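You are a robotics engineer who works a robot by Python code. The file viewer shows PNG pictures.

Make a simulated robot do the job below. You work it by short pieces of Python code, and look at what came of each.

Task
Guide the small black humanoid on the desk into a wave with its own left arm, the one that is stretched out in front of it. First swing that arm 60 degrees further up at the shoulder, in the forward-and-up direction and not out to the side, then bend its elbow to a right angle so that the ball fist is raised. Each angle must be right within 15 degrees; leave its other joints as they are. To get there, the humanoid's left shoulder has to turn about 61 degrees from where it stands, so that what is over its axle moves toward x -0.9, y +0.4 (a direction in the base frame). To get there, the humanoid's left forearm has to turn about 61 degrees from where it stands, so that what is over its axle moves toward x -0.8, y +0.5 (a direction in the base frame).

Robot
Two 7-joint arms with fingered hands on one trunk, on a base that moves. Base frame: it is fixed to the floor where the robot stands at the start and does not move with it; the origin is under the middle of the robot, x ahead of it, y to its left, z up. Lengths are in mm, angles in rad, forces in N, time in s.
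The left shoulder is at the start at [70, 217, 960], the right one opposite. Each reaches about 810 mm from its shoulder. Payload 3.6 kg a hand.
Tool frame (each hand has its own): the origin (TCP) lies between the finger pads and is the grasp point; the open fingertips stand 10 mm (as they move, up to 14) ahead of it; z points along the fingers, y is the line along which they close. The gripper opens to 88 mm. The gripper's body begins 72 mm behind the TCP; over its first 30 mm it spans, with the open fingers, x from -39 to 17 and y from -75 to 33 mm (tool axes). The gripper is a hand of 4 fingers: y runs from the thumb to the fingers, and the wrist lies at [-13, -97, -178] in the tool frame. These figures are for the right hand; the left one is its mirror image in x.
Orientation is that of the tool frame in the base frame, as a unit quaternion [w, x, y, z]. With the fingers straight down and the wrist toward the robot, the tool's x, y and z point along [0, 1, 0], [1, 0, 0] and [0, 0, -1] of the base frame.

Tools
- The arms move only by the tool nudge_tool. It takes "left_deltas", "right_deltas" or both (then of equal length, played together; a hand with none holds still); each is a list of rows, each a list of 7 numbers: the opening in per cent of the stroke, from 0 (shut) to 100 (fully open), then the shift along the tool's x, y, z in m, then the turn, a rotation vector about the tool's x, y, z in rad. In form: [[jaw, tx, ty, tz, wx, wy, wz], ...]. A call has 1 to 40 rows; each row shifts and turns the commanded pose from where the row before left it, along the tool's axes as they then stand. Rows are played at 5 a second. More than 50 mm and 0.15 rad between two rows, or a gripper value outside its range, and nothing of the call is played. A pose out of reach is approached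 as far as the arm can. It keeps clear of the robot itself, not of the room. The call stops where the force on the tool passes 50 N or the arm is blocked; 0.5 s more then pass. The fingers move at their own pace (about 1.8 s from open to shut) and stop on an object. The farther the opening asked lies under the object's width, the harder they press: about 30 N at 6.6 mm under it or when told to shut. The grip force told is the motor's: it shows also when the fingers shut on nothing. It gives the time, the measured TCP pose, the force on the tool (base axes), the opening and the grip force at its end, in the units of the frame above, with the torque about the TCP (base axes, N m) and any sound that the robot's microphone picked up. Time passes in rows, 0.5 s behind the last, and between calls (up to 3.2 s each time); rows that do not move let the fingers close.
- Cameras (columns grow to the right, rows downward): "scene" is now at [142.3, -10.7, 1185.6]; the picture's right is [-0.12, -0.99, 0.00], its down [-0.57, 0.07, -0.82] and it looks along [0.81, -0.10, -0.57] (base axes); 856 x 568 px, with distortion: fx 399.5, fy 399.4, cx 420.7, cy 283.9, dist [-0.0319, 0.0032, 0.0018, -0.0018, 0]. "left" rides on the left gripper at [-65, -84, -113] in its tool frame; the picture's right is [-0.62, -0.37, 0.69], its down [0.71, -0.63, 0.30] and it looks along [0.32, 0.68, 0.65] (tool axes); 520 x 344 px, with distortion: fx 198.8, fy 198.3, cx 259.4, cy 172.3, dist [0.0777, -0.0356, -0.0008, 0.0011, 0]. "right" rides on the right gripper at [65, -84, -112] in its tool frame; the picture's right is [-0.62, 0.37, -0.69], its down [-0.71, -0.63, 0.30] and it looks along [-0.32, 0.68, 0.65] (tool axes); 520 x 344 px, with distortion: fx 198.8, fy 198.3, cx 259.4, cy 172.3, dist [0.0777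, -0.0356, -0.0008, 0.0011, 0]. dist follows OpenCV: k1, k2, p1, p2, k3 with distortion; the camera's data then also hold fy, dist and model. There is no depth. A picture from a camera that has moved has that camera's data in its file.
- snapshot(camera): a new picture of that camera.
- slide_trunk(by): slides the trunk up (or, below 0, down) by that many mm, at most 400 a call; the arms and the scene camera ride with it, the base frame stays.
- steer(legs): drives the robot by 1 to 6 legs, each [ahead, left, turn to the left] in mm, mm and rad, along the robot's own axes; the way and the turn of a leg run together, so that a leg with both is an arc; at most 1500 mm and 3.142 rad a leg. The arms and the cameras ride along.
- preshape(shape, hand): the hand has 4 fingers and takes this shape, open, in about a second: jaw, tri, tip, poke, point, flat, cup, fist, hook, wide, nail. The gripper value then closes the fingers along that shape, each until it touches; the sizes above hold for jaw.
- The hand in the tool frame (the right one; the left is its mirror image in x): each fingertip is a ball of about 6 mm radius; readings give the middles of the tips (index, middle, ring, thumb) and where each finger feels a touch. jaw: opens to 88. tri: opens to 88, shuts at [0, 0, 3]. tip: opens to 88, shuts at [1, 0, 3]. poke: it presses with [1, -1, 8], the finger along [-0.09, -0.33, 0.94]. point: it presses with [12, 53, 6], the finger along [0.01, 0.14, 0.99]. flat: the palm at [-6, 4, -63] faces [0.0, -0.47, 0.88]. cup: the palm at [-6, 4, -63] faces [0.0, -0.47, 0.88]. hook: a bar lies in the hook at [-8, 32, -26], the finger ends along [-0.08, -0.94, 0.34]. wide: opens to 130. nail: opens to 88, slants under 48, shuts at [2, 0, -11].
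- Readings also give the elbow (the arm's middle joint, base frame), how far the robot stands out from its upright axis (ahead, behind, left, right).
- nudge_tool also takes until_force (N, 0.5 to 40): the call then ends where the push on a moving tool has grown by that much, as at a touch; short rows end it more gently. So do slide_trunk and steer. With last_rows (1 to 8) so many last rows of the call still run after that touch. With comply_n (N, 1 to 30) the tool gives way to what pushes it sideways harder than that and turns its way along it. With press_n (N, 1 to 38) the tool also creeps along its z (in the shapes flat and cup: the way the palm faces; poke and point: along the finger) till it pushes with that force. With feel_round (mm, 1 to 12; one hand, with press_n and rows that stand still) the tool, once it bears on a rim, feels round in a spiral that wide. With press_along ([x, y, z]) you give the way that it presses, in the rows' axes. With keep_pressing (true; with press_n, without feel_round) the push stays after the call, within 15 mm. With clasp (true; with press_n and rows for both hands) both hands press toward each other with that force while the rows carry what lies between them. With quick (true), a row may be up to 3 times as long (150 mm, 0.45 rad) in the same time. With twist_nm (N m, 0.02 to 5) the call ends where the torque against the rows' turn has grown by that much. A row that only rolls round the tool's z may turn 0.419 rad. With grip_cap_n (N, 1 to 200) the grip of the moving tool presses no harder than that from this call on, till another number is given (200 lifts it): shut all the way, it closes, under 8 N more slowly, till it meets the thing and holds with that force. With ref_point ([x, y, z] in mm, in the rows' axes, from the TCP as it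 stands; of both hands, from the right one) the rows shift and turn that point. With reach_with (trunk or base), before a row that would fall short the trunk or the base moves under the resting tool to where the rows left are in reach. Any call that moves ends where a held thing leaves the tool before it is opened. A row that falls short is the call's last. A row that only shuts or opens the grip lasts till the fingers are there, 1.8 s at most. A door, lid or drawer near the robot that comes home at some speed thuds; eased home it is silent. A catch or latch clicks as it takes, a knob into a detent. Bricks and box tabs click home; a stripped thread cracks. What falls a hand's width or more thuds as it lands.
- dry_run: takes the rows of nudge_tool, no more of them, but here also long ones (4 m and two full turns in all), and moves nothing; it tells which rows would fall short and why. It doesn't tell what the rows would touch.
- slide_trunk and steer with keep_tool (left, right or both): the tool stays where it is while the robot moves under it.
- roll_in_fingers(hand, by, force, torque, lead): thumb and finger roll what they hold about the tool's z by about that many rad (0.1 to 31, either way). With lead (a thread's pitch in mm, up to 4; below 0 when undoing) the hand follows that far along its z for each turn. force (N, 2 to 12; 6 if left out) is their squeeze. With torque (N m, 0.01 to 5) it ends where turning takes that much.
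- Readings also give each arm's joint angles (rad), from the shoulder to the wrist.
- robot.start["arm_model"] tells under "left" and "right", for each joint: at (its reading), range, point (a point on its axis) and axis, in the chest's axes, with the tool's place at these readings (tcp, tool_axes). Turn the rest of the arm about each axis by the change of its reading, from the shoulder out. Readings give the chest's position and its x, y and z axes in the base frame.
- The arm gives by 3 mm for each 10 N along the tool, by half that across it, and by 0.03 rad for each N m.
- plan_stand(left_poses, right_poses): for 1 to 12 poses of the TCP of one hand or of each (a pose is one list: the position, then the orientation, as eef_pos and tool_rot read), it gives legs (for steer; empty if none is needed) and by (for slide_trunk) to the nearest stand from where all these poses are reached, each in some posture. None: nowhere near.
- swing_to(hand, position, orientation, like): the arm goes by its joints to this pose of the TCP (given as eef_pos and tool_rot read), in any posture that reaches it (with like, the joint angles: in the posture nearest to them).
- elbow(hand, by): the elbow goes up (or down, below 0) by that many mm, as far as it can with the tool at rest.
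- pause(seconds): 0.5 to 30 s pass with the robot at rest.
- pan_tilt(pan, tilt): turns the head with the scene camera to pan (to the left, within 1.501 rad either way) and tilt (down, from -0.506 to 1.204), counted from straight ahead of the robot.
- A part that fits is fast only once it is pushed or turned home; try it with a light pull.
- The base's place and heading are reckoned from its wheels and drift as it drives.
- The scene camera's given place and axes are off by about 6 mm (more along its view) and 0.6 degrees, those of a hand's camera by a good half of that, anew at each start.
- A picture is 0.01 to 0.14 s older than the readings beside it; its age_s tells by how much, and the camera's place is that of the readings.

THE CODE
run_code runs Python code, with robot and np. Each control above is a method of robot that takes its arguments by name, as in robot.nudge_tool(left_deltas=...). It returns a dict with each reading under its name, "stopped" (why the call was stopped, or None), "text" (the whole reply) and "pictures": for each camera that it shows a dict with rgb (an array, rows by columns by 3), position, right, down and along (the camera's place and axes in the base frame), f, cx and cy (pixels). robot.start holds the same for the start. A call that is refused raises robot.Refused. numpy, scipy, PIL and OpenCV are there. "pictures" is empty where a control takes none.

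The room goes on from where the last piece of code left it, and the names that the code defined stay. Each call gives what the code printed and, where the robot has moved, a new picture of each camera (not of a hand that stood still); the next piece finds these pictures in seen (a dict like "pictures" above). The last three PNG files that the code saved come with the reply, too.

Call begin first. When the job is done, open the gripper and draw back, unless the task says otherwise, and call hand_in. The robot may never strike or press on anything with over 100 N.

Request:
begin()

```text
The code runs in /workdir/runs/start0.
time_s: 0.0
left_eef_pos: [514.9, 241.3, 1043.7]
left_tool_rot: [0.0, 0.707, 0.707, 0.0]
left_force: [1.0, 0.0, 0.1]
left_moment: [-0.01, -0.02, 0.01]
left_finger_gap: 87.7
left_grasp_force: 0.0
left_shape: jaw
left_fingertips: [[-4.4, 49.2, 2.1], [8.9, 49.6, 2.7], [22.5, 49.9, -0.7], [0.1, -50.0, 0.2]]
left_joint angles: [1.48, 0.768, -0.597, 1.719, 1.084, -2.004, 0.586]
left_elbow: [284.0, 396.8, 967.8]
right_eef_pos: [539.2, -182.3, 1060.1]
right_tool_rot: [0.0, 0.706, 0.708, 0.0]
right_force: [-0.7, 0.4, -0.3]
right_moment: [-0.01, -0.01, -0.03]
right_finger_gap: 87.4
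right_grasp_force: 0.0
right_shape: jaw
right_fingertips: [[5.4, 48.5, 1.5], [-8.3, 49.9, 2.8], [-22.6, 49.9, -0.9], [-0.3, -50.2, 1.4]]
right_joint angles: [1.585, 0.576, -0.688, 1.581, 0.998, -2.011, 0.635]
right_elbow: [310.5, -354.8, 987.1]
trunk travel left (down, up): [-450.0, 490.0]
robot x, y, heading: [-1.6, 0.1, 0.002]
stands out: [603.0, 320.0, 477.0, 431.0]
chest position: [0.3, 1.1, 960.9]
chest axes: [[1.0, 0.0, 0.0], [0.0, 1.0, 0.0], [0.0, 0.0, 1.0]]
head pan, tilt: [-0.117, 0.609]
at 0 s; pictures: scene, right, left
```

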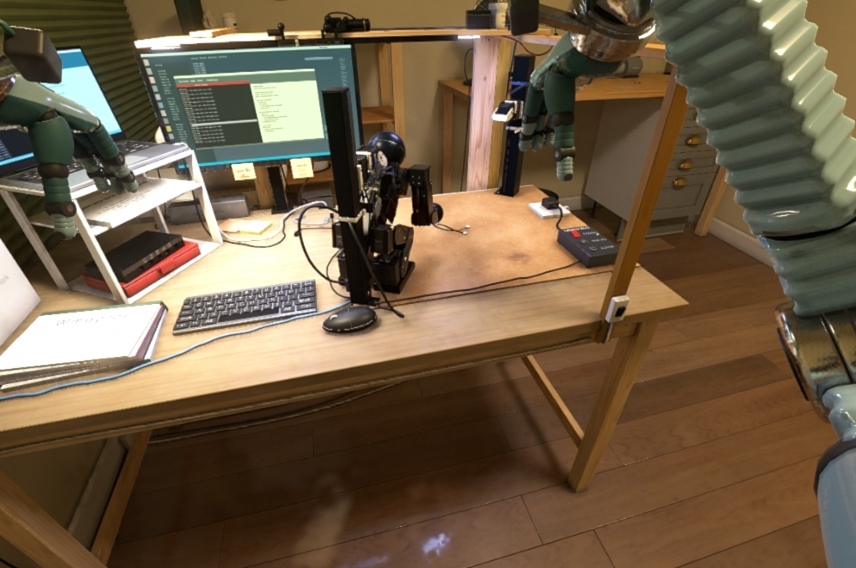

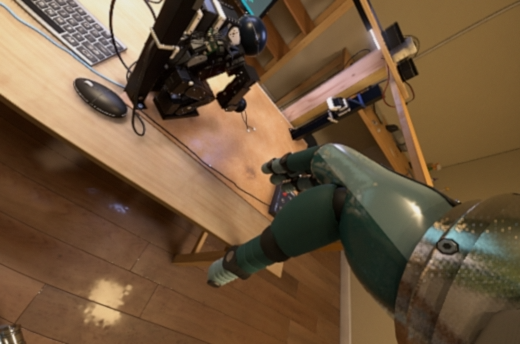

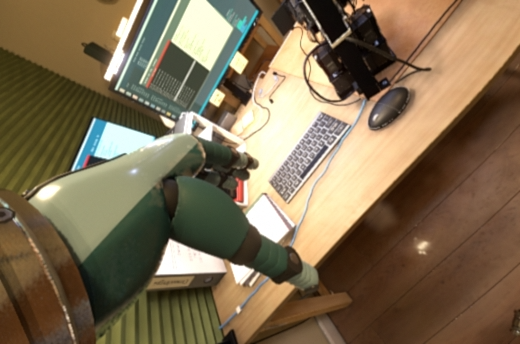

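```python
import numpy as np, cv2
from PIL import Image
S=robot.start
print(S.keys())
for k,v in S['pictures'].items():
    print(k,{a:(b if a!='rgb' else b.shape) for a,b in v.items()})
print(S['arm_model'])
def crop(p,box,s,name):
    im=Image.fromarray(p['rgb']).crop(box)
    im=im.resize((int(im.width*s),int(im.height*s)),Image.BICUBIC)
    a=np.asarray(im).astype(float)/255
    a=a**0.65
    Image.fromarray((a*255).astype(np.uint8)).save(name)
crop(S['pictures']['scene'],(290,70,490,340),4,'a.png')
crop(S['pictures']['right'],(100,0,300,150),5,'b.png')
```

```text
dict_keys(['stopped', 'text', 'time_s', 'left_eef_pos', 'left_tool_rot', 'left_force', 'left_moment', 'left_finger_gap', 'left_grasp_force', 'left_shape', 'left_fingertips', 'left_joint angles', 'left_elbow', 'right_eef_pos', 'right_tool_rot', 'right_force', 'right_moment', 'right_finger_gap', 'right_grasp_force', 'right_shape', 'right_fingertips', 'right_joint angles', 'right_elbow', 'trunk travel left (down, up)', 'robot x, y, heading', 'stands out', 'chest position', 'chest axes', 'head pan, tilt', 'pictures', 'arm_model'])
scene {'position': array([ 142.3,  -10.7, 1185.6]), 'right': array([-0.1159, -0.9933,  0.    ]), 'down': array([-0.5685,  0.0663, -0.82  ]), 'along': array([ 0.8145, -0.095 , -0.5724]), 'f': 399.5, 'cx': 420.7, 'cy': 283.9, 'fy': 399.4, 'dist': array([-0.0319,  0.0032,  0.0018, -0.0018,  0.    ]), 'model': 'radial', 'age_s': 0.048, 'rgb': (568, 856, 3)}
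right {'position': array([ 453.6, -116.6, 1172.4]), 'right': array([ 0.3695, -0.6209,  0.6914]), 'down': array([-0.6299, -0.7143, -0.3049]), 'along': array([ 0.6831, -0.3229, -0.655 ]), 'f': 198.8, 'cx': 259.4, 'cy': 172.3, 'fy': 198.3, 'dist': array([ 0.0777, -0.0356, -0.0008,  0.0011,  0.    ]), 'model': 'radial', 'age_s': 0.045, 'rgb': (344, 520, 3)}
left {'position': array([ 431.3,  173.5, 1156.4]), 'right': array([-0.366 , -0.6208, -0.6932]), 'down': array([-0.6305,  0.7134, -0.3058]), 'along': array([ 0.6844,  0.3252, -0.6526]), 'f': 198.8, 'cx': 259.4, 'cy': 172.3, 'fy': 198.3, 'dist': array([ 0.0777, -0.0356, -0.0008,  0.0011,  0.    ]), 'model': 'radial', 'age_s': 0.03, 'rgb': (344, 520, 3)}
{'left': {'at': [1.48056, 0.76794, -0.5962, 1.72002, 1.08333, -2.00346, 0.58713], 'range': [[-1.15192, 2.96706], [-0.40143, 2.56563], [-2.56563, 2.56563], [0.03491, 2.51327], [-2.86234, 2.86234], [-2.00713, 2.00713], [-3.00197, 3.00197]], 'point': [[70.0, 149.2, 0.0], [70.0, 217.2, 0.0], [129.6, 275.0, -5.4], [282.1, 398.0, 5.0], [341.0, 364.3, 88.2], [418.2, 254.0, 261.5], [451.3, 254.0, 217.6]], 'axis': [[0.0, -1.0, 0.0], [0.0902, 0.0, 0.9959], [-0.7164, -0.6947, 0.0649], [0.5219, -0.5952, -0.611], [-0.3514, 0.5026, -0.7899], [-0.4423, -0.8327, -0.3331], [-0.6017, 0.0001, 0.7987]], 'slides': [False, False, False, False, False, False, False], 'tcp': [515.0, 241.4, 83.7], 'tool_axes': [[-0.0002, 1.0, -0.0003], [1.0, 0.0002, -0.0001], [-0.0001, -0.0003, -1.0]]}, 'right': {'at': [1.58563, 0.57578, -0.68749, 1.58109, 0.99763, -2.0101, 0.63582], 'range': [[-1.15192, 2.96706], [-0.40143, 2.56563], [-2.56563, 2.56563], [0.03491, 2.51327], [-2.86234, 2.86234], [-2.00713, 2.00713], [-3.00197, 3.00197]], 'point': [[70.0, -149.2, 0.0], [70.0, -217.2, 0.0], [139.7, -262.5, 1.0], [312.2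, -352.6, 26.1], [370.4, -312.8, 107.1], [441.8, -194.7, 277.8], [474.9, -194.7, 233.9]], 'axis': [[0.0, -1.0, 0.0], [0.0148, 0.0, -0.9999], [0.8387, -0.5445, 0.0124], [-0.4302, -0.6482, 0.6283], [0.3254, 0.5378, 0.7777], [0.4742, -0.8044, 0.3579], [0.6021, -0.0004, -0.7985]], 'slides': [False, False, False, False, False, False, False], 'tcp': [538.7, -182.2, 100.0], 'tool_axes': [[0.0, 1.0, -0.0005], [1.0, 0.0, 0.0003], [0.0003, -0.0005, -1.0]]}}
at 0 s; pictures: a.png, b.png
```

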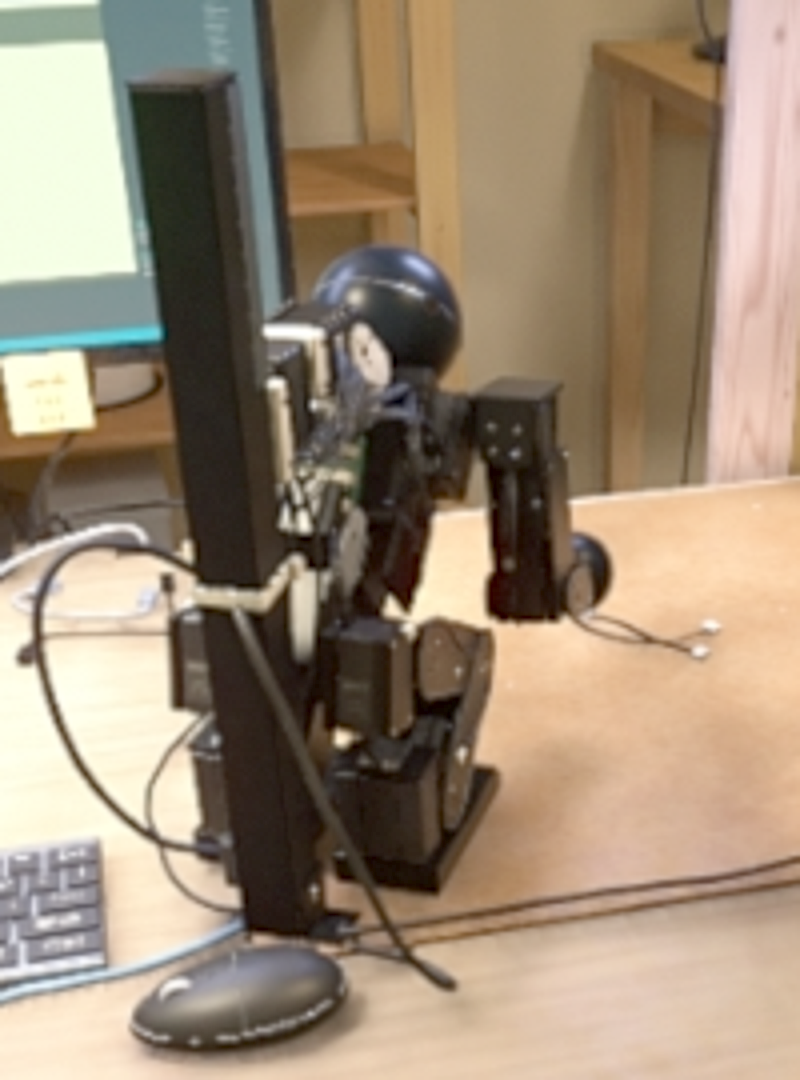

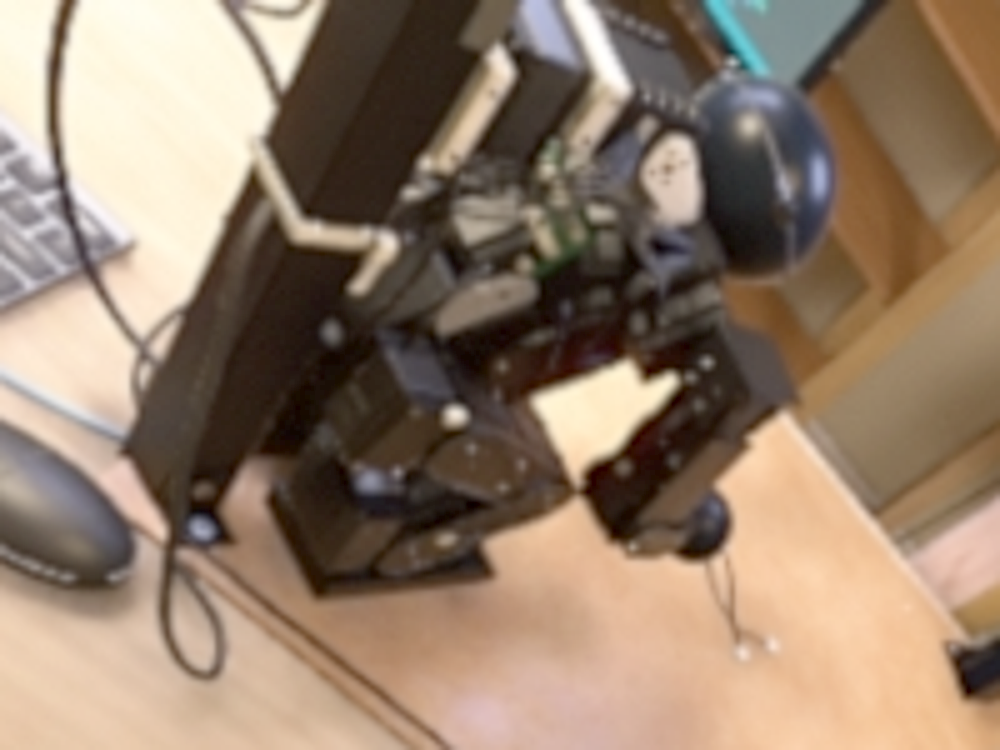

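```python
from scipy.spatial.transform import Rotation as R
np.set_printoptions(precision=3,suppress=True,linewidth=160)
def K(p): return np.array([[p['f'],0,p['cx']],[0,p.get('fy',p['f']),p['cy']],[0,0,1]])
def Rm(p): return np.array([p['right'],p['down'],p['along']])
def ray(p,uv):
    n=cv2.undistortPoints(np.array([[uv]],float),K(p),np.array(p['dist'],float))[0,0]
    d=Rm(p).T@np.array([n[0],n[1],1]); return np.array(p['position'],float),d/np.linalg.norm(d)
def proj(p,X):
    X=np.atleast_2d(np.array(X,float)); c=(X-p['position'])@Rm(p).T
    return cv2.projectPoints(c,np.zeros(3),np.zeros(3),K(p),np.array(p['dist'],float))[0][:,0]
def tri(obs):
    A=np.zeros((3,3));b=np.zeros(3)
    for p,uv in obs:
        o,d=ray(p,uv);M=np.eye(3)-np.outer(d,d);A+=M;b+=M@o
    X=np.linalg.solve(A,b)
    return X,[np.round(proj(p,X)[0]-uv,1).tolist() for p,uv in obs]
def onz(p,uv,z):
    o,d=ray(p,uv); return o+d*(z-o[2])/d[2]
P=S['pictures'];sc,ri,le=P['scene'],P['right'],P['left']
print('mouse',tri([(sc,(350,319)),(ri,(100,98)),(le,(389,108))]))
print('head',tri([(sc,(386.5,150)),(ri,(252,35))]))
print('rfist',tri([(sc,(435,213)),(ri,(239,105))]))
print('kbd',tri([(sc,(316,312)),(ri,(127,49)),(le,(352,125))]))
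crop(le,(240,0,440,150),5,'a.png')
```

```text
mouse (array([709.02 ,  51.396, 726.927]), [[-0.1, -2.8], [0.6, 1.8], [-0.0, 2.1]])
head (array([958.697, -34.839, 950.23 ]), [[-0.9, -1.2], [-0.3, 1.5]])
rfist (array([ 942.978, -131.715,  813.659]), [[-1.9, -1.0], [0.2, 1.7]])
kbd (array([796.04 , 116.755, 709.261]), [[2.8, -14.3], [-18.8, 15.6], [-10.7, -4.3]])
at 0 s; pictures: a.png
```

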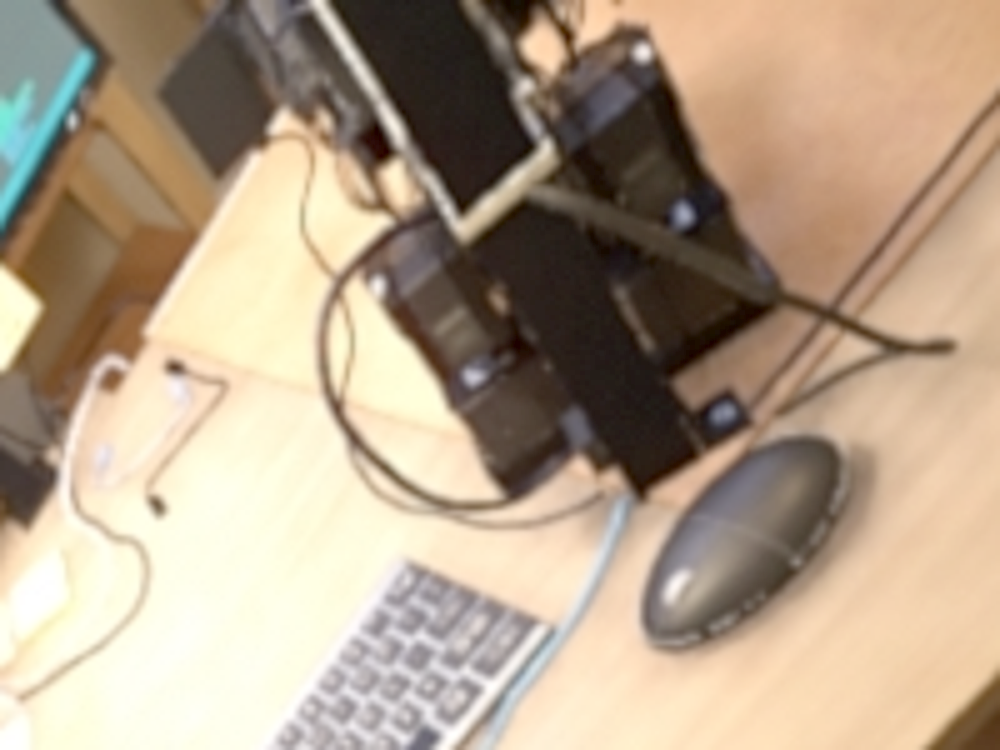

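```python
for uv in [(0,434),(300,375),(688,303),(365,303),(400,293),(316,312),(175,333),(510,195),(125,303),(222,245)]:
    print(uv,onz(sc,uv,710))
print('post top',tri([(sc,(335,89))]*1+[(ri,(200,-30))]))
r=robot.slide_trunk(by=300);print(r['text'])
```

```text
(0, 434) [528.255 528.846 710.   ]
(300, 375) [592.862 127.511 710.   ]
(688, 303) [ 693.202 -608.265  710.   ]
(365, 303) [767.138  25.556 710.   ]
(400, 293) [792.088 -44.524 710.   ]
(316, 312) [749.909 117.738 710.   ]
(175, 333) [718.622 362.996 710.   ]
(510, 195) [1262.277 -418.137  710.   ]
(125, 303) [822.566 497.213 710.   ]
(222, 245) [1040.534  371.757  710.   ]
post top (array([ 700.532,   14.986, 1079.927]), [[15.8, 18.1], [-0.4, -41.9]])
time_s: 4.9
left_eef_pos: [514.2, 241.0, 1343.1]
left_tool_rot: [0.0, 0.707, 0.707, 0.0]
left_force: [-0.4, -0.2, 0.3]
left_moment: [0.03, -0.02, -0.02]
left_finger_gap: 87.7
left_grasp_force: 0.1
left_shape: jaw
left_fingertips: [[-4.4, 49.2, 2.1], [8.9, 49.6, 2.7], [22.5, 49.9, -0.7], [0.1, -50.0, 0.2]]
left_joint angles: [1.473, 0.766, -0.59, 1.724, 1.079, -2.005, 0.588]
left_elbow: [283.9, 396.2, 1265.8]
right_eef_pos: [538.4, -182.1, 1359.2]
right_tool_rot: [0.0, 0.706, 0.708, 0.0]
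right_force: [0.3, 0.5, 0.4]
right_moment: [-0.01, 0.03, -0.01]
right_finger_gap: 87.4
right_grasp_force: 0.0
right_shape: jaw
right_fingertips: [[5.4, 48.5, 1.5], [-8.3, 49.9, 2.8], [-22.6, 49.9, -0.9], [-0.3, -50.2, 1.4]]
right_joint angles: [1.583, 0.578, -0.688, 1.585, 0.998, -2.009, 0.637]
right_elbow: [310.6, -352.9, 1284.2]
trunk travel left (down, up): [-750.0, 190.0]
robot x, y, heading: [-1.6, 0.1, 0.002]
stands out: [603.0, 320.0, 477.0, 432.0]
chest position: [-0.5, 1.0, 1261.0]
chest axes: [[1.0, 0.0, -0.0004], [0.0, 1.0, 0.0], [0.0004, 0.0, 1.0]]
head pan, tilt: [-0.117, 0.609]
at 5 s; pictures: scene, right, left
```

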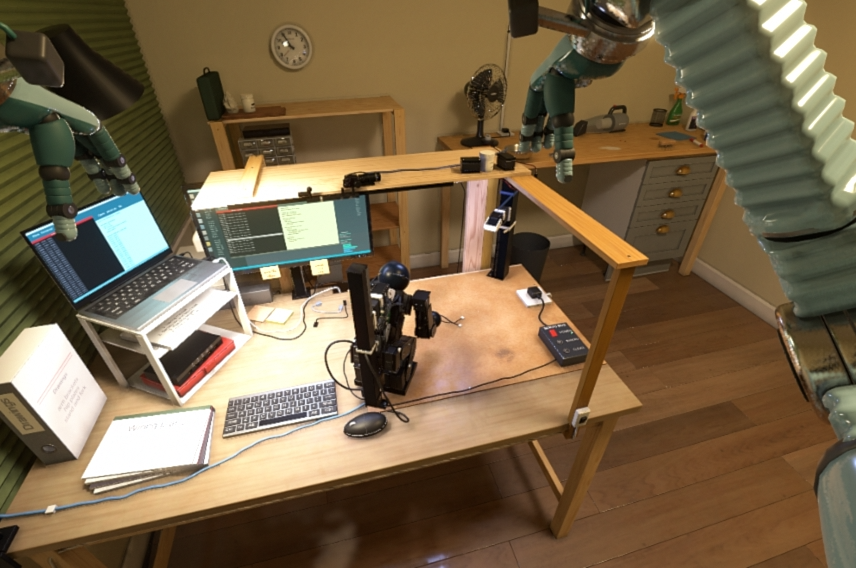

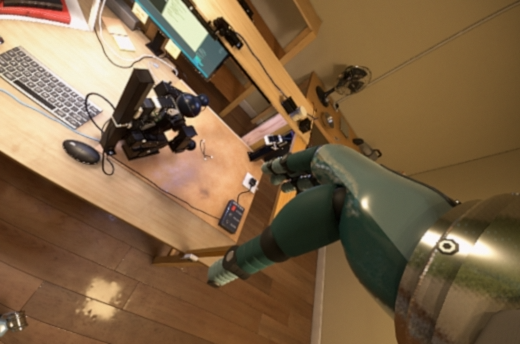

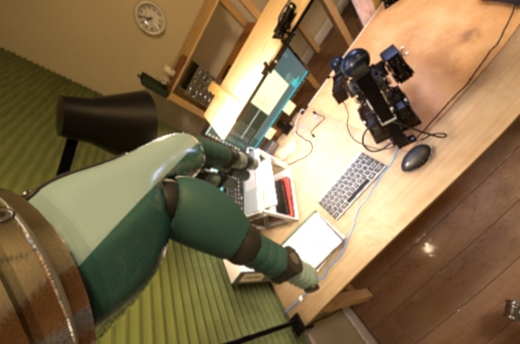

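```python
V1=dict(seen)
crop(seen['scene'],(310,240,470,430),5,'a.png')
crop(seen['right'],(80,50,230,180),6,'b.png')
crop(seen['left'],(310,30,450,170),6,'c.png')
```

```text
at 5 s; pictures: a.png, b.png, c.png
```

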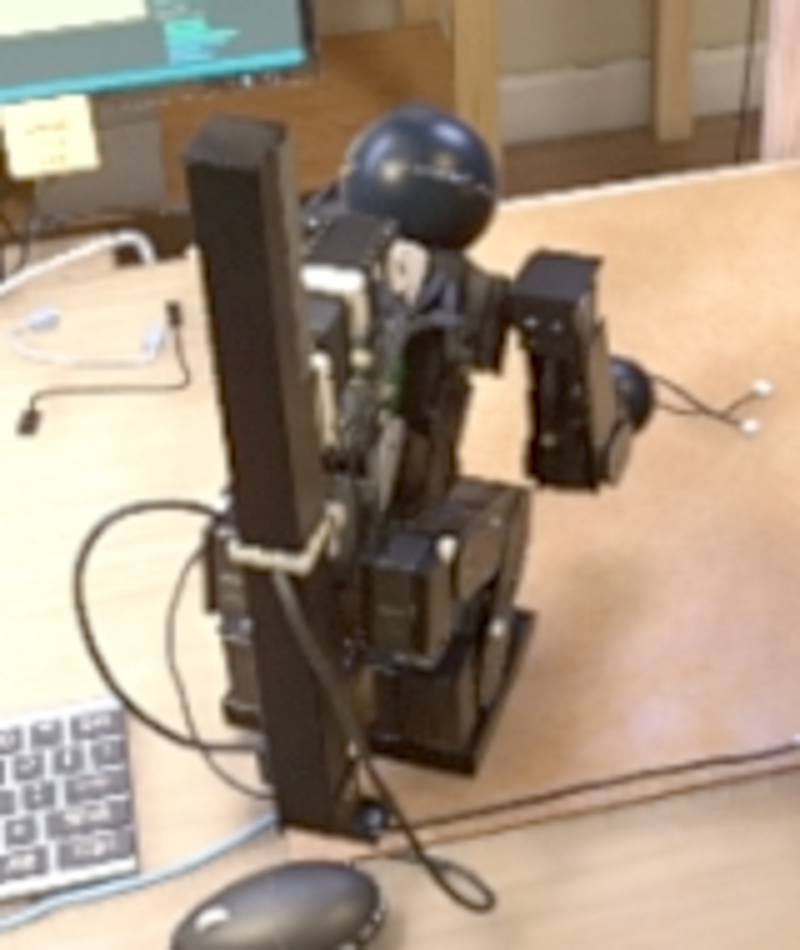

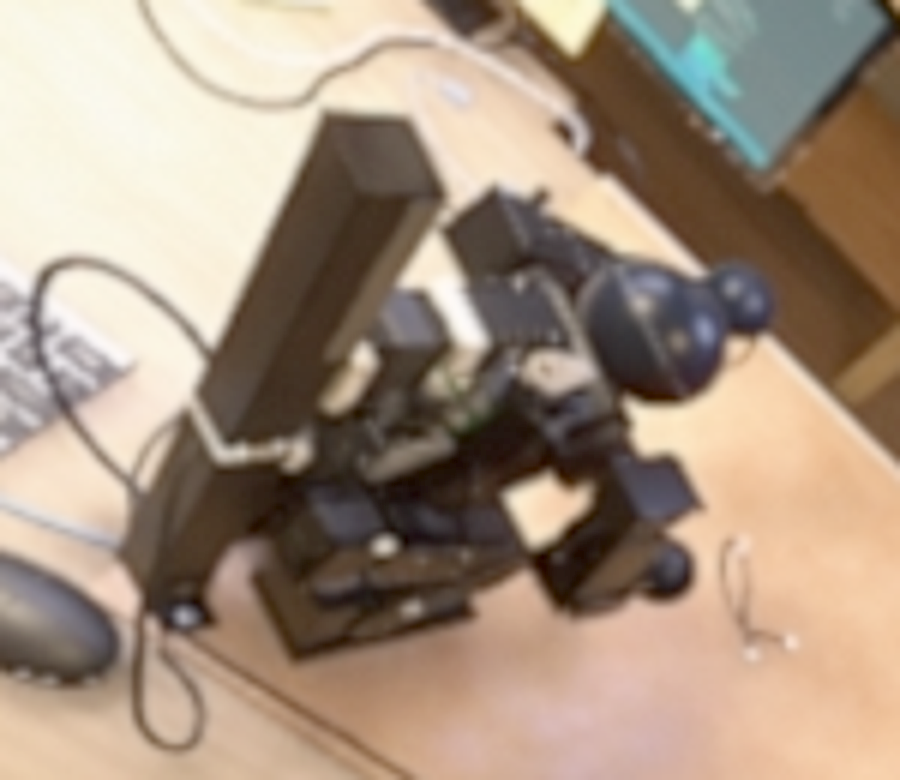

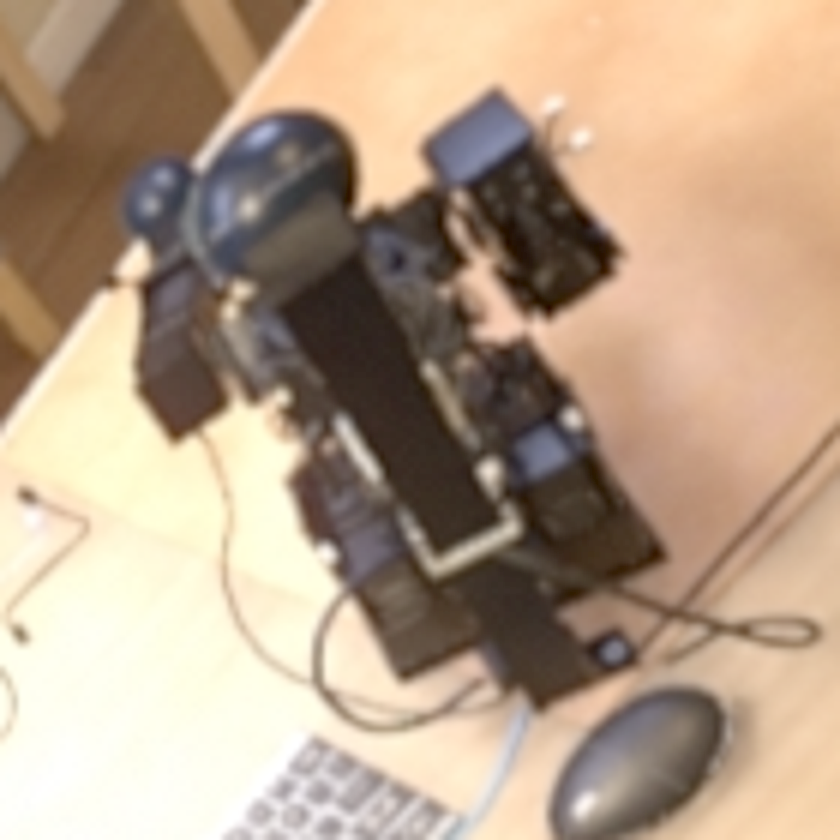

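```python
s1,r1,l1=V1['scene'],V1['right'],V1['left']
cs=lambda u,v:(310+u/5-.5,240+v/5-.5); cr=lambda u,v:(80+u/6-.5,50+v/6-.5); cl=lambda u,v:(310+u/6-.5,30+v/6-.5)
print('head',tri([(s1,cs(420,178)),(r1,cr(655,330)),(l1,cl(272,197)),(sc,(386.5,150)),(ri,(252,35))]))
print('lfist',tri([(r1,cr(738,298)),(l1,cl(165,198))]))
print('post top',tri([(s1,cs(238,141)),(r1,cr(383,155)),(l1,cl(303,250)),(sc,(335,89))]))
print('lsh',tri([(r1,cr(490,232)),(l1,cl(182,402))]))
print('rsh',tri([(s1,cs(558,275)),(r1,cr(657,488)),(l1,cl(478,137))]))
print('mouse',tri([(s1,(365,424)),(r1,(82,152)),(l1,(416,158)),(sc,(350,319))]))
print('monitor BR',tri([(s1,(372,254)),(sc,(365,157))]))
print('monitor TR',tri([(s1,(369,194)),(sc,(356,43))]))
print('monitor TL',tri([(s1,(192,210)),(sc,(136,50))]))
print('shelf white corner',tri([(s1,(229,264)),(sc,(192,149))]))
print('shelf white corner bottom',tri([(s1,(251,335)),(sc,(222,244))]))
print('shelf white front bottom',tri([(s1,(181,405)),(sc,(127,303))]))
print('desk corner',tri([(s1,(641,405)),(sc,(688,303))]))
print('keyboard',tri([(s1,(336,381)),(sc,(315,281))]))
print('upper shelf L',tri([(s1,(192,205)),(sc,(136,42))]))
```

```text
head (array([951.058, -35.665, 953.742]), [[-1.3, -1.6], [0.9, 1.6], [0.2, 1.8], [-0.4, -1.9], [-0.4, 1.3]])
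lfist (array([1058.458,  -34.909,  919.68 ]), [[0.1, -0.2], [0.2, 0.1]])
post top (array([ 777.839,   35.291, 1090.993]), [[-0.9, -2.4], [0.2, 0.9], [0.0, 2.8], [2.3, -0.5]])
lsh (array([934.358,  52.639, 927.948]), [[-0.4, 0.4], [-0.4, -0.3]])
rsh (array([893.17 , -95.884, 934.524]), [[-1.4, -2.2], [0.9, 1.3], [0.7, 1.7]])
mouse (array([714.891,  51.754, 714.649]), [[-1.1, -2.6], [0.2, 1.9], [-0.4, 1.0], [0.4, 0.4]])
monitor BR (array([1215.2  ,   14.355,  856.49 ]), [[0.3, -0.0], [-0.4, 0.0]])
monitor TR (array([1012.72 ,    7.701, 1133.878]), [[-0.6, 0.0], [0.7, 0.0]])
monitor TL (array([ 974.027,  383.003, 1133.235]), [[-0.7, 0.1], [0.8, -0.0]])
shelf white corner (array([1079.264,  386.667,  932.318]), [[-0.3, 0.1], [0.3, -0.0]])
shelf white corner bottom (array([1052.568,  376.502,  706.329]), [[0.1, -0.0], [-0.2, 0.0]])
shelf white front bottom (array([797.752, 475.058, 727.055]), [[-0.1, 0.0], [0.0, -0.0]])
desk corner (array([ 676.383, -592.968,  723.291]), [[-0.8, -0.4], [1.1, 0.4]])
keyboard (array([830.035, 121.829, 727.535]), [[-1.2, 0.3], [1.5, -0.3]])
upper shelf L (array([ 972.322,  378.28 , 1145.276]), [[-0.5, 0.1], [0.5, -0.0]])
at 5 s; pictures: none, as the robot has not moved
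```

```python
robot.pan_tilt(pan=0.7,tilt=0.55); a=robot.snapshot(camera='scene')['pictures']['scene']; Image.fromarray(a['rgb']).save('a.png')
robot.pan_tilt(pan=0.0,tilt=1.2); b=robot.snapshot(camera='scene')['pictures']['scene']; Image.fromarray(b['rgb']).save('b.png')
robot.pan_tilt(pan=1.4,tilt=0.9); c=robot.snapshot(camera='scene')['pictures']['scene']; Image.fromarray(c['rgb']).save('c.png')
robot.pan_tilt(pan=0.0,tilt=0.6)
V2=dict(a=a,b=b,c=c)
print('lamp',tri([(s1,(143,92)),(l1,(205,122))]))
```

```text
lamp (array([ 533.605,  195.071, 1422.466]), [[-14.1, 9.8], [-2.0, -30.5]])
at 12 s; pictures: scene, a.png, b.png, c.png
```

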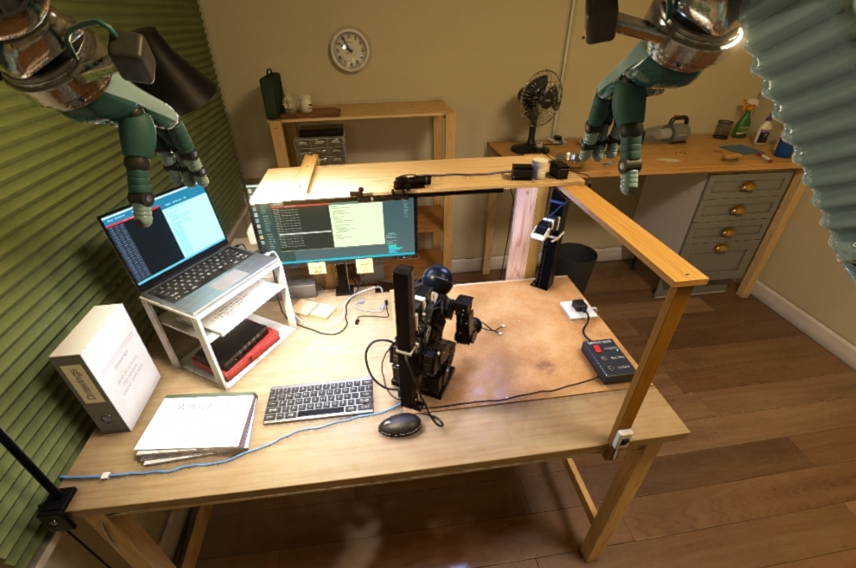

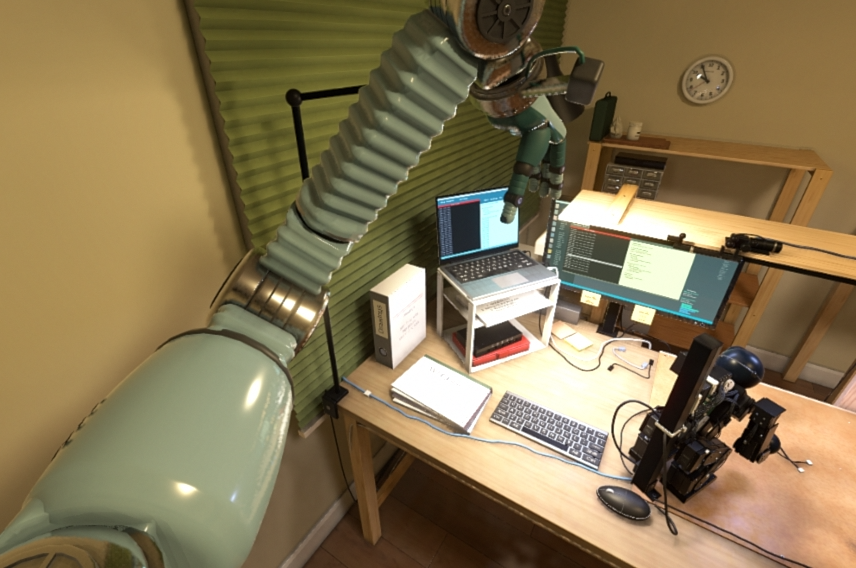

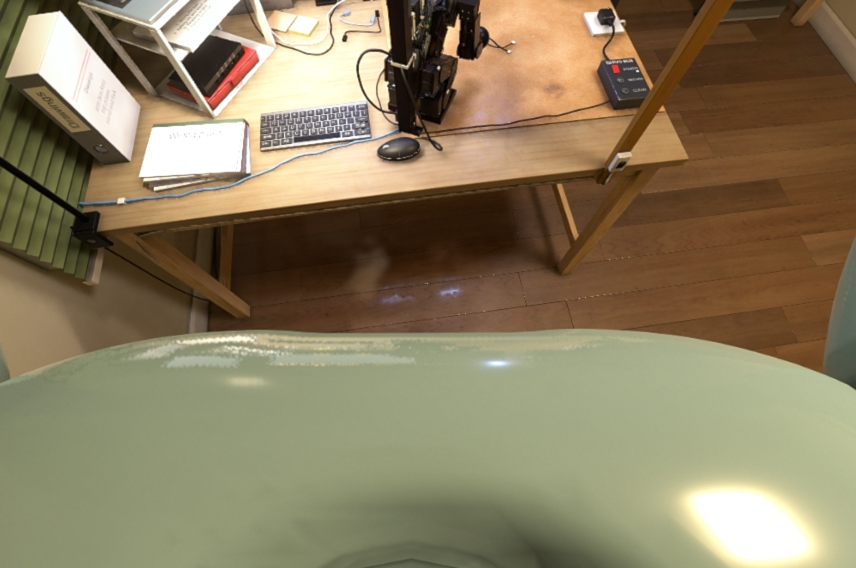

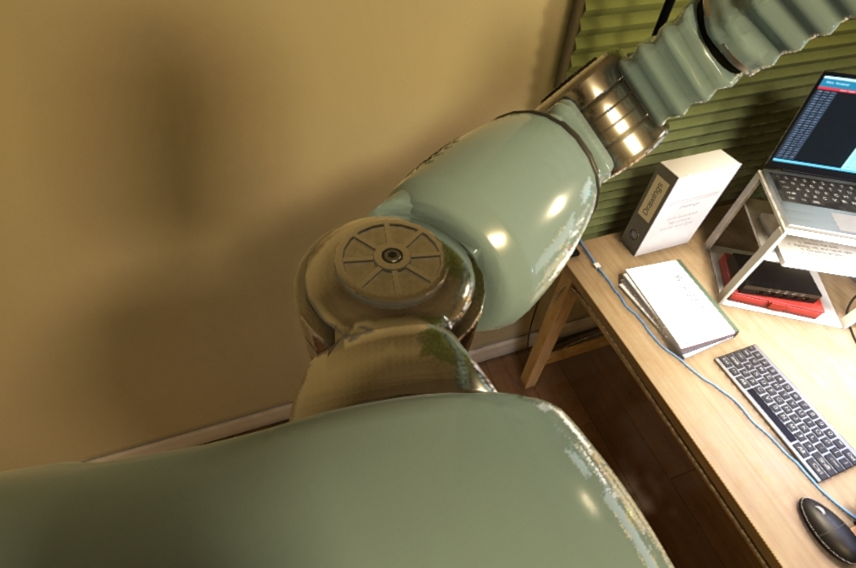

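```python
print('shade',tri([(s1,(95,72)),(l1,(145,120))]))
print('clamp',tri([(V2['a'],(336,400)),(l1,(297,324))]))
print('wall foot',onz(V2['c'],(100,462),80),onz(V2['c'],(500,343),80))
print('lamp elbow ray',ray(V2['a'],(293,97)))
print('laptop TR',tri([(s1,(133,189)),(sc,(80,48))]))
print('stand top front',tri([(s1,(141,337)),(sc,(68,208))]))
print('binder top',tri([(s1,(56,324)),(V2['a'],(426,267)),(sc,(0,238))]))
print('frame post top',tri([(s1,(648,259)),(r1,(0,0))])[0],onz(s1,(648,259),1140),onz(s1,(575,425),720))
print('shelf',onz(s1,(192,205),1145),onz(s1,(500,176),1145),onz(s1,(210,172),1145))
print('shelf check',tri([(s1,(305,194)),(sc,(277,30))]),tri([(s1,(362,180)),(sc,(345,23)),(r1,(227,32)),(l1,(285,20))]))
```

```text
shade (array([ 540.083,  220.934, 1441.286]), [[-3.0, 6.0], [-6.8, -11.2]])
clamp (array([546.01 , 729.938, 675.737]), [[-3.9, -4.1], [3.4, -2.6]])
wall foot [-922.748  600.618   80.   ] [509.564 811.636  80.   ]
lamp elbow ray (array([ 122.3,   61.2, 1491.7]), array([ 0.549,  0.829, -0.104]))
laptop TR (array([1130.949,  570.386, 1130.361]), [[1.9, -0.4], [-2.5, 0.1]])
stand top front (array([832.043, 512.193, 910.864]), [[-1.7, 0.8], [2.3, -0.6]])
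binder top (array([1140.375,  932.737,  734.402]), [[7.0, -1.8], [-7.7, 2.5], [4.0, -6.5]])
frame post top [ 390.424 -145.994 1418.162] [ 663.772 -457.635 1140.   ] [ 644.782 -417.371  720.   ]
shelf [ 973.364  377.836 1145.   ] [1064.469 -314.235 1145.   ] [1182.892  405.265 1145.   ]
shelf check (array([ 970.043,  140.853, 1157.971]), [[-0.2, -0.0], [0.1, 0.0]]) (array([1031.205,   23.645, 1167.862]), [[-1.9, -2.9], [1.6, -1.3], [0.8, 1.4], [1.4, 3.6]])
at 12 s; pictures: none, as the robot has not moved
```

```python
r=robot.swing_to(hand='right',position=[130,-350,1261-600],orientation=[0,0.7071,0.7071,0]);print(r['text'])
r=robot.slide_trunk(by=-200);print(r['text'])
robot.pan_tilt(pan=0.3,tilt=0.2)
```

```text
time_s: 17.0
left_eef_pos: [516.1, 241.9, 1343.8]
left_tool_rot: [0.0, 0.707, 0.707, 0.0]
left_force: [0.5, 0.4, 0.2]
left_moment: [0.01, 0.03, -0.01]
left_finger_gap: 87.7
left_grasp_force: 0.1
left_shape: jaw
left_fingertips: [[-4.4, 49.2, 2.1], [8.9, 49.6, 2.7], [22.5, 49.9, -0.7], [0.1, -50.0, 0.2]]
left_joint angles: [1.477, 0.764, -0.59, 1.719, 1.079, -2.007, 0.585]
left_elbow: [284.7, 395.5, 1264.2]
right_eef_pos: [129.3, -350.2, 660.1]
right_tool_rot: [0.001, 0.706, 0.708, 0.0]
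right_force: [0.4, -0.3, 0.8]
right_moment: [0.0, 0.01, 0.0]
right_finger_gap: 87.9
right_grasp_force: 0.1
right_shape: jaw
right_fingertips: [[5.4, 48.5, 1.5], [-8.3, 49.9, 2.8], [-22.6, 49.9, -0.9], [-0.3, -50.2, 1.4]]
right_joint angles: [-0.709, 1.145, -0.799, 1.667, -1.283, -0.628, 2.431]
right_elbow: [1.0, -460.6, 1147.1]
trunk travel left (down, up): [-750.0, 190.0]
robot x, y, heading: [-1.6, 0.1, 0.002]
stands out: [579.0, 320.0, 476.0, 533.0]
chest position: [0.6, 0.2, 1259.8]
chest axes: [[1.0, 0.0, -0.0002], [0.0, 1.0, 0.0001], [0.0002, -0.0001, 1.0]]
head pan, tilt: [0.0, 0.6]
time_s: 20.0
left_eef_pos: [514.0, 241.1, 1145.1]
left_tool_rot: [0.0, 0.707, 0.707, 0.0]
left_force: [0.1, -0.1, -0.2]
left_moment: [-0.03, -0.02, 0.0]
left_finger_gap: 87.7
left_grasp_force: 0.1
left_shape: jaw
left_fingertips: [[-4.4, 49.2, 2.1], [8.9, 49.6, 2.7], [22.5, 49.9, -0.7], [0.1, -50.0, 0.2]]
left_joint angles: [1.485, 0.77, -0.599, 1.717, 1.086, -2.004, 0.586]
left_elbow: [282.2, 398.4, 1065.8]
right_eef_pos: [130.3, -350.3, 461.3]
right_tool_rot: [0.001, 0.706, 0.708, 0.001]
right_force: [0.0, 0.2, -0.1]
right_moment: [0.0, 0.02, -0.02]
right_finger_gap: 87.9
right_grasp_force: 0.1
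right_shape: jaw
right_fingertips: [[5.4, 48.5, 1.5], [-8.3, 49.9, 2.8], [-22.6, 49.9, -0.9], [-0.3, -50.2, 1.4]]
right_joint angles: [-0.726, 1.141, -0.778, 1.672, -1.285, -0.623, 2.426]
right_elbow: [-2.4, -459.1, 947.0]
trunk travel left (down, up): [-550.0, 390.0]
robot x, y, heading: [-1.6, 0.1, 0.002]
stands out: [578.0, 321.0, 477.0, 532.0]
chest position: [0.2, 0.0, 1059.4]
chest axes: [[1.0, 0.0, 0.0005], [0.0, 1.0, -0.0002], [-0.0005, 0.0002, 1.0]]
head pan, tilt: [0.0, 0.6]
at 21 s; pictures: scene, right, left
```

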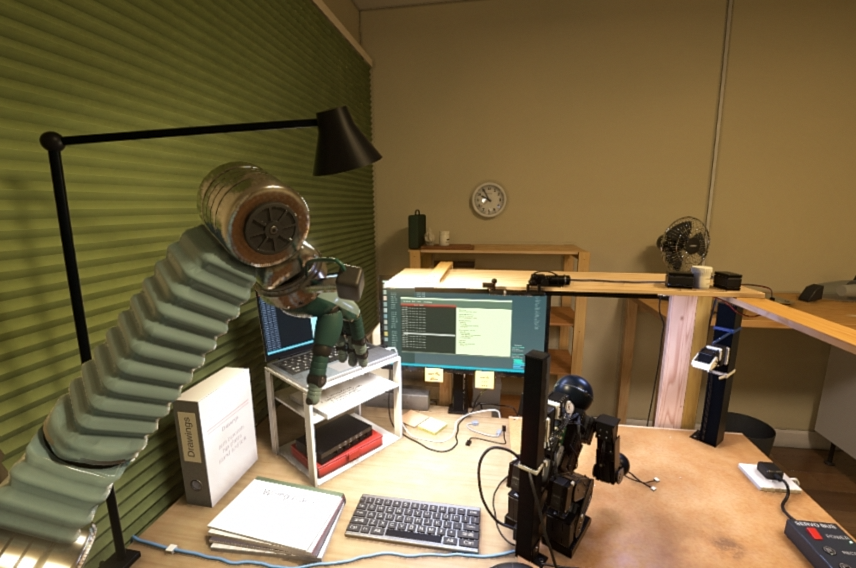

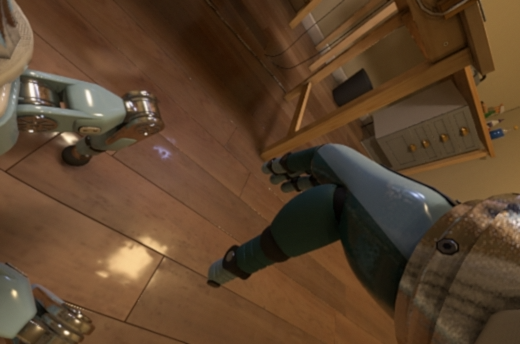

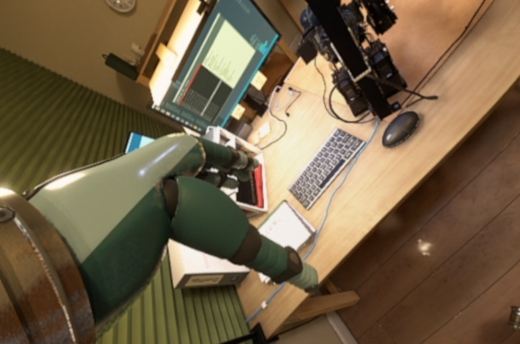

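```python
s3=seen['scene'];l3=seen['left']
print('shade tip',tri([(s1,(143,92)),(s3,(381,158))]))
print('lamp elbow',tri([(V2['a'],(293,97)),(s3,(52,141))]))
print('binder top far',tri([(s1,(56,324)),(s3,(249,368))]),tri([(V2['a'],(370,290)),(s3,(173,401))]))
print('stand corner',tri([(s1,(229,264)),(sc,(192,149)),(s3,(400,357))]))
print('shelf L',tri([(s1,(192,205)),(sc,(136,42)),(s3,(383,284))]))
print('bar R',tri([(s1,(453,185)),(sc,(458,38)),(s3,(668,297))]))
print('mon BR',tri([(s1,(372,254)),(sc,(365,157))]), 'BL',tri([(s1,(215,277)),(s3,(384,368))]))
AM=S['arm_model']['left']
def fk(q,chest=np.zeros(3),Rc=np.eye(3)):
    Rr=np.eye(3);t=np.zeros(3);pts=[]
    for i in range(7):
        p=np.array(AM['point'][i]);a=np.array(AM['axis'][i]);a=a/np.linalg.norm(a)
        pts.append(Rr@p+t)
        Ri=R.from_rotvec(a*(q[i]-AM['at'][i])).as_matrix()
        t=Rr@(p-Ri@p)+t;Rr=Rr@Ri
    tcp=Rr@np.array(AM['tcp'])+t;Rt=Rr@np.array(AM['tool_axes']).T
    return Rc@tcp+chest,Rc@Rt,np.array(pts)@Rc.T+chest
print(fk(r['left_joint angles'],np.array(r['chest position'])))
crop(s3,(470,260,680,560),3.5,'a.png')
```

```text
shade tip (array([ 758.881,  288.884, 1397.02 ]), [[1.8, 0.2], [-1.3, -0.4]])
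lamp elbow (array([ 535.549,  685.784, 1413.646]), [[-0.0, 0.0], [0.1, -0.0]])
binder top far (array([841.816, 661.118, 956.833]), [[2.2, -0.5], [-1.7, -0.2]]) (array([708.399, 732.827, 930.999]), [[-1.0, 0.4], [1.6, -0.8]])
stand corner (array([1072.227,  380.606,  933.379]), [[1.2, 1.0], [1.9, 0.3], [-2.2, -1.6]])
shelf L (array([ 971.777,  377.521, 1144.996]), [[-0.2, 0.3], [0.9, 0.2], [-0.4, -0.4]])
bar R (array([1004.38 , -192.855, 1146.389]), [[3.0, 1.4], [5.4, -3.0], [-10.0, 0.1]])
mon BR (array([1215.2  ,   14.355,  856.49 ]), [[0.3, -0.0], [-0.4, 0.0]]) BL (array([1103.369,  438.455,  879.277]), [[1.9, 0.0], [-1.6, -0.5]])
(array([ 515.02 ,  242.327, 1143.919]), array([[-0.001,  1.   , -0.001],
       [ 1.   ,  0.001,  0.   ],
       [ 0.   , -0.001, -1.   ]]), array([[  70.2  ,  149.2  , 1059.4  ],
       [  70.2  ,  217.2  , 1059.4  ],
       [ 129.705,  275.123, 1054.275],
       [ 281.947,  398.385, 1065.324],
       [ 340.914,  364.854, 1148.545],
       [ 418.403,  254.737, 1321.832],
       [ 451.455,  254.792, 1277.896]]))
at 21 s; pictures: a.png
```

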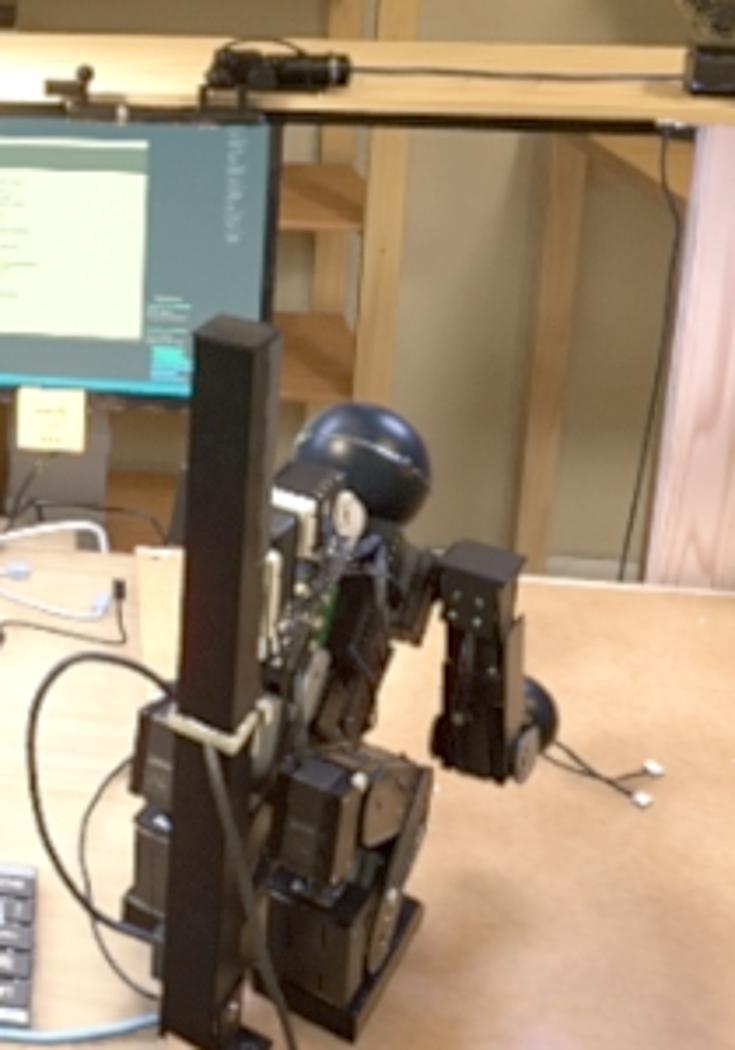

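```python
from scipy.optimize import least_squares
lo=np.array(AM['range'])[:,0];hi=np.array(AM['range'])[:,1]
def quat(M):
    x,y,z,w=R.from_matrix(M).as_quat();return [w,x,y,z]
def mat(q): return R.from_quat([q[1],q[2],q[3],q[0]]).as_matrix()
def Rz(a): return R.from_rotvec([0,0,a]).as_matrix()
def ik(p,M,q0,chest,Rc=np.eye(3),w=3.0):
    def res(q):
        t,Rt,_=fk(q,chest,Rc)
        return np.r_[t-p,200*R.from_matrix(Rt@M.T).as_rotvec(),w*(q-q0)]
    s=least_squares(res,np.clip(q0,lo+.06,hi-.06),bounds=(lo+.05,hi-.05))
    return s.x,np.linalg.norm(s.fun[:6])
yaw=np.radians(-27)
F=np.array([np.cos(yaw),np.sin(yaw),0]);L=np.array([-np.sin(yaw),np.cos(yaw),0]);U=np.array([0,0,1.])
def an(th): 
    t=np.radians(th);return np.cos(t)*F+np.sin(t)*U,-np.sin(t)*F+np.cos(t)*U
def ori(th,psi):
    a,n=an(th);ps=np.radians(psi)
    z=np.sin(ps)*a-np.cos(ps)*L;y=-n
    return np.array([np.cross(y,z),y,z]).T
Sh=np.array([930,45,922.])
rng=np.random.default_rng(0)
for chest,hd in [(np.array([330,120,1060.]),0),(np.array([330,200,1060.]),-0.3)]:
  for name,p,M in [('s0',Sh+55*an(-15)[0],ori(-15,30)),('s1',Sh+55*an(45)[0],ori(45,30)),('e0',Sh+75*an(45)[0]+70*an(74)[0],ori(45,30)),('e1',Sh+75*an(45)[0]+70*an(135)[0],ori(106,30))]:
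    print(name,p)
    for q0 in [np.array(r['left_joint angles']),np.array([1,0.3,0,1,0,0,0.]),np.array([1,0.3,0,1,1.5,-1,-1.5]),np.array([1,0.3,0,1,-1.5,1,1.5])]:
        q,e=ik(p,M,q0,chest,Rz(hd),1);pts=fk(q,chest,Rz(hd))[2]
        print('   ',q,round(e,1),'elb',pts[3].round(),'wr',pts[5].round())
```

```text
s0 [977.336  20.881 907.765]
    [ 1.346 -0.176 -0.471  0.341  1.225 -1.508  2.065] 0.1 elb [ 670.  276. 1025.] wr [ 981.  185. 1027.]
    [ 1.343 -0.333  0.409  0.336  0.342 -1.602  1.968] 0.0 elb [ 665.  258. 1026.] wr [ 981.  185. 1027.]
    [ 1.684  0.381 -1.84   1.51   1.57  -0.516 -2.952] 118.3 elb [ 667.  414. 1082.] wr [ 836.  146. 1016.]
    [ 1.353 -0.161 -0.559  0.343 -1.828  1.495 -1.071] 0.1 elb [ 670.  278. 1025.] wr [ 981.  185. 1027.]
s1 [964.652  27.344 960.891]
    [ 0.752 -0.038 -0.318  1.188  1.365 -1.026  1.411] 0.0 elb [609. 318. 877.] wr [908. 222. 959.]
    [ 0.718 -0.351  0.104  1.188  0.957 -1.276  1.292] 0.0 elb [594. 245. 882.] wr [908. 222. 959.]
    [ 0.714 -0.266 -0.012  1.188  1.067 -1.213  1.334] 0.0 elb [597. 264. 877.] wr [908. 222. 959.]
    [ 1.928  0.187 -2.516  1.337  1.567  0.685  2.952] 25.7 elb [ 666.  372. 1134.] wr [880. 214. 948.]
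e0 [ 994.444   12.164 1042.321]
    [ 1.001 -0.09  -0.311  1.012  1.349 -1.045  1.497] 0.0 elb [647. 303. 935.] wr [ 938.  207. 1040.]
    [ 0.975 -0.351  0.121  1.012  0.935 -1.252  1.394] 0.0 elb [633. 245. 937.] wr [ 938.  207. 1040.]
    [ 0.971 -0.258 -0.035  1.012  1.081 -1.183  1.44 ] 0.0 elb [638. 266. 933.] wr [ 938.  207. 1040.]
    [ 1.98   0.228 -2.339  1.319  1.569  0.494  2.952] 46.1 elb [ 660.  380. 1151.] wr [ 887.  190. 1018.]
e1 [ 933.15    43.395 1024.53 ]
    [ 0.873 -0.299  0.113  0.752  1.879 -1.317 -0.017] 0.0 elb [622. 259. 911.] wr [942. 205. 902.]
    [ 0.883 -0.351  0.24   0.752  1.75  -1.361 -0.006] 0.0 elb [621. 248. 915.] wr [942. 205. 902.]
    [ 0.87  -0.244 -0.017  0.752  2.016 -1.273 -0.035] 0.0 elb [624. 270. 909.] wr [942. 205. 902.]
    [ 0.941 -0.015 -0.578  0.752 -0.486  1.123  2.952] 0.0 elb [638. 317. 917.] wr [942. 205. 902.]
s0 [977.336  20.881 907.765]
    [ 1.031  0.136 -0.39   0.968  1.165 -1.539  2.409] 0.0 elb [708. 338. 941.] wr [ 981.  185. 1027.]
    [ 1.341  0.424 -1.224  0.968 -1.204  1.181 -0.726] 0.0 elb [ 735.  395. 1009.] wr [ 981.  185. 1027.]
    [ 1.634  0.634 -1.757  1.569  1.57  -0.609 -2.952] 91.8 elb [ 732.  451. 1070.] wr [ 867.  160. 1024.]
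    [ 1.092  0.245 -0.619  0.968 -1.754  1.436 -0.702] 0.0 elb [718. 360. 955.] wr [ 981.  185. 1027.]
s1 [964.652  27.344 960.891]
    [ 0.576  0.057 -0.13   1.461  1.164 -0.986  1.58 ] 0.0 elb [632. 347. 843.] wr [908. 222. 959.]
    [ 0.605 -0.341  0.276  1.461  0.807 -1.276  1.369] 0.0 elb [601. 254. 859.] wr [908. 222. 959.]
    [ 0.608 -0.351  0.287  1.461  0.797 -1.283  1.363] 0.0 elb [601. 252. 860.] wr [908. 222. 959.]
    [ 1.96   0.495 -2.481  1.464  1.486  0.551  2.952] 0.8 elb [ 727.  426. 1134.] wr [907. 222. 958.]
e0 [ 994.444   12.164 1042.321]
    [ 0.825  0.062 -0.165  1.324  1.141 -1.02   1.705] 0.0 elb [678. 333. 893.] wr [ 938.  207. 1040.]
    [ 0.859 -0.351  0.327  1.325  0.706 -1.308  1.47 ] 0.0 elb [643. 240. 909.] wr [ 938.  207. 1040.]
    [ 0.859 -0.351  0.327  1.325  0.706 -1.308  1.469] 0.0 elb [643. 240. 909.] wr [ 938.  207. 1040.]
    [ 2.059  0.479 -2.407  1.436  1.567  0.422  2.952] 21.2 elb [ 719.  423. 1161.] wr [ 914.  200. 1029.]
e1 [ 933.15    43.395 1024.53 ]
    [ 0.672 -0.215  0.206  1.135  1.82  -1.186  0.074] 0.0 elb [629. 279. 865.] wr [942. 205. 902.]
    [ 0.719 -0.351  0.424  1.135  1.597 -1.309  0.092] 0.0 elb [622. 249. 878.] wr [942. 205. 902.]
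    [ 0.659 -0.036 -0.052  1.135  2.122 -1.043  0.006] 0.0 elb [642. 319. 859.] wr [942. 205. 902.]
    [ 0.72   0.215 -0.429  1.135 -0.515  0.887  2.952] 0.0 elb [666. 373. 872.] wr [942. 205. 902.]
at 21 s; pictures: none, as the robot has not moved
```

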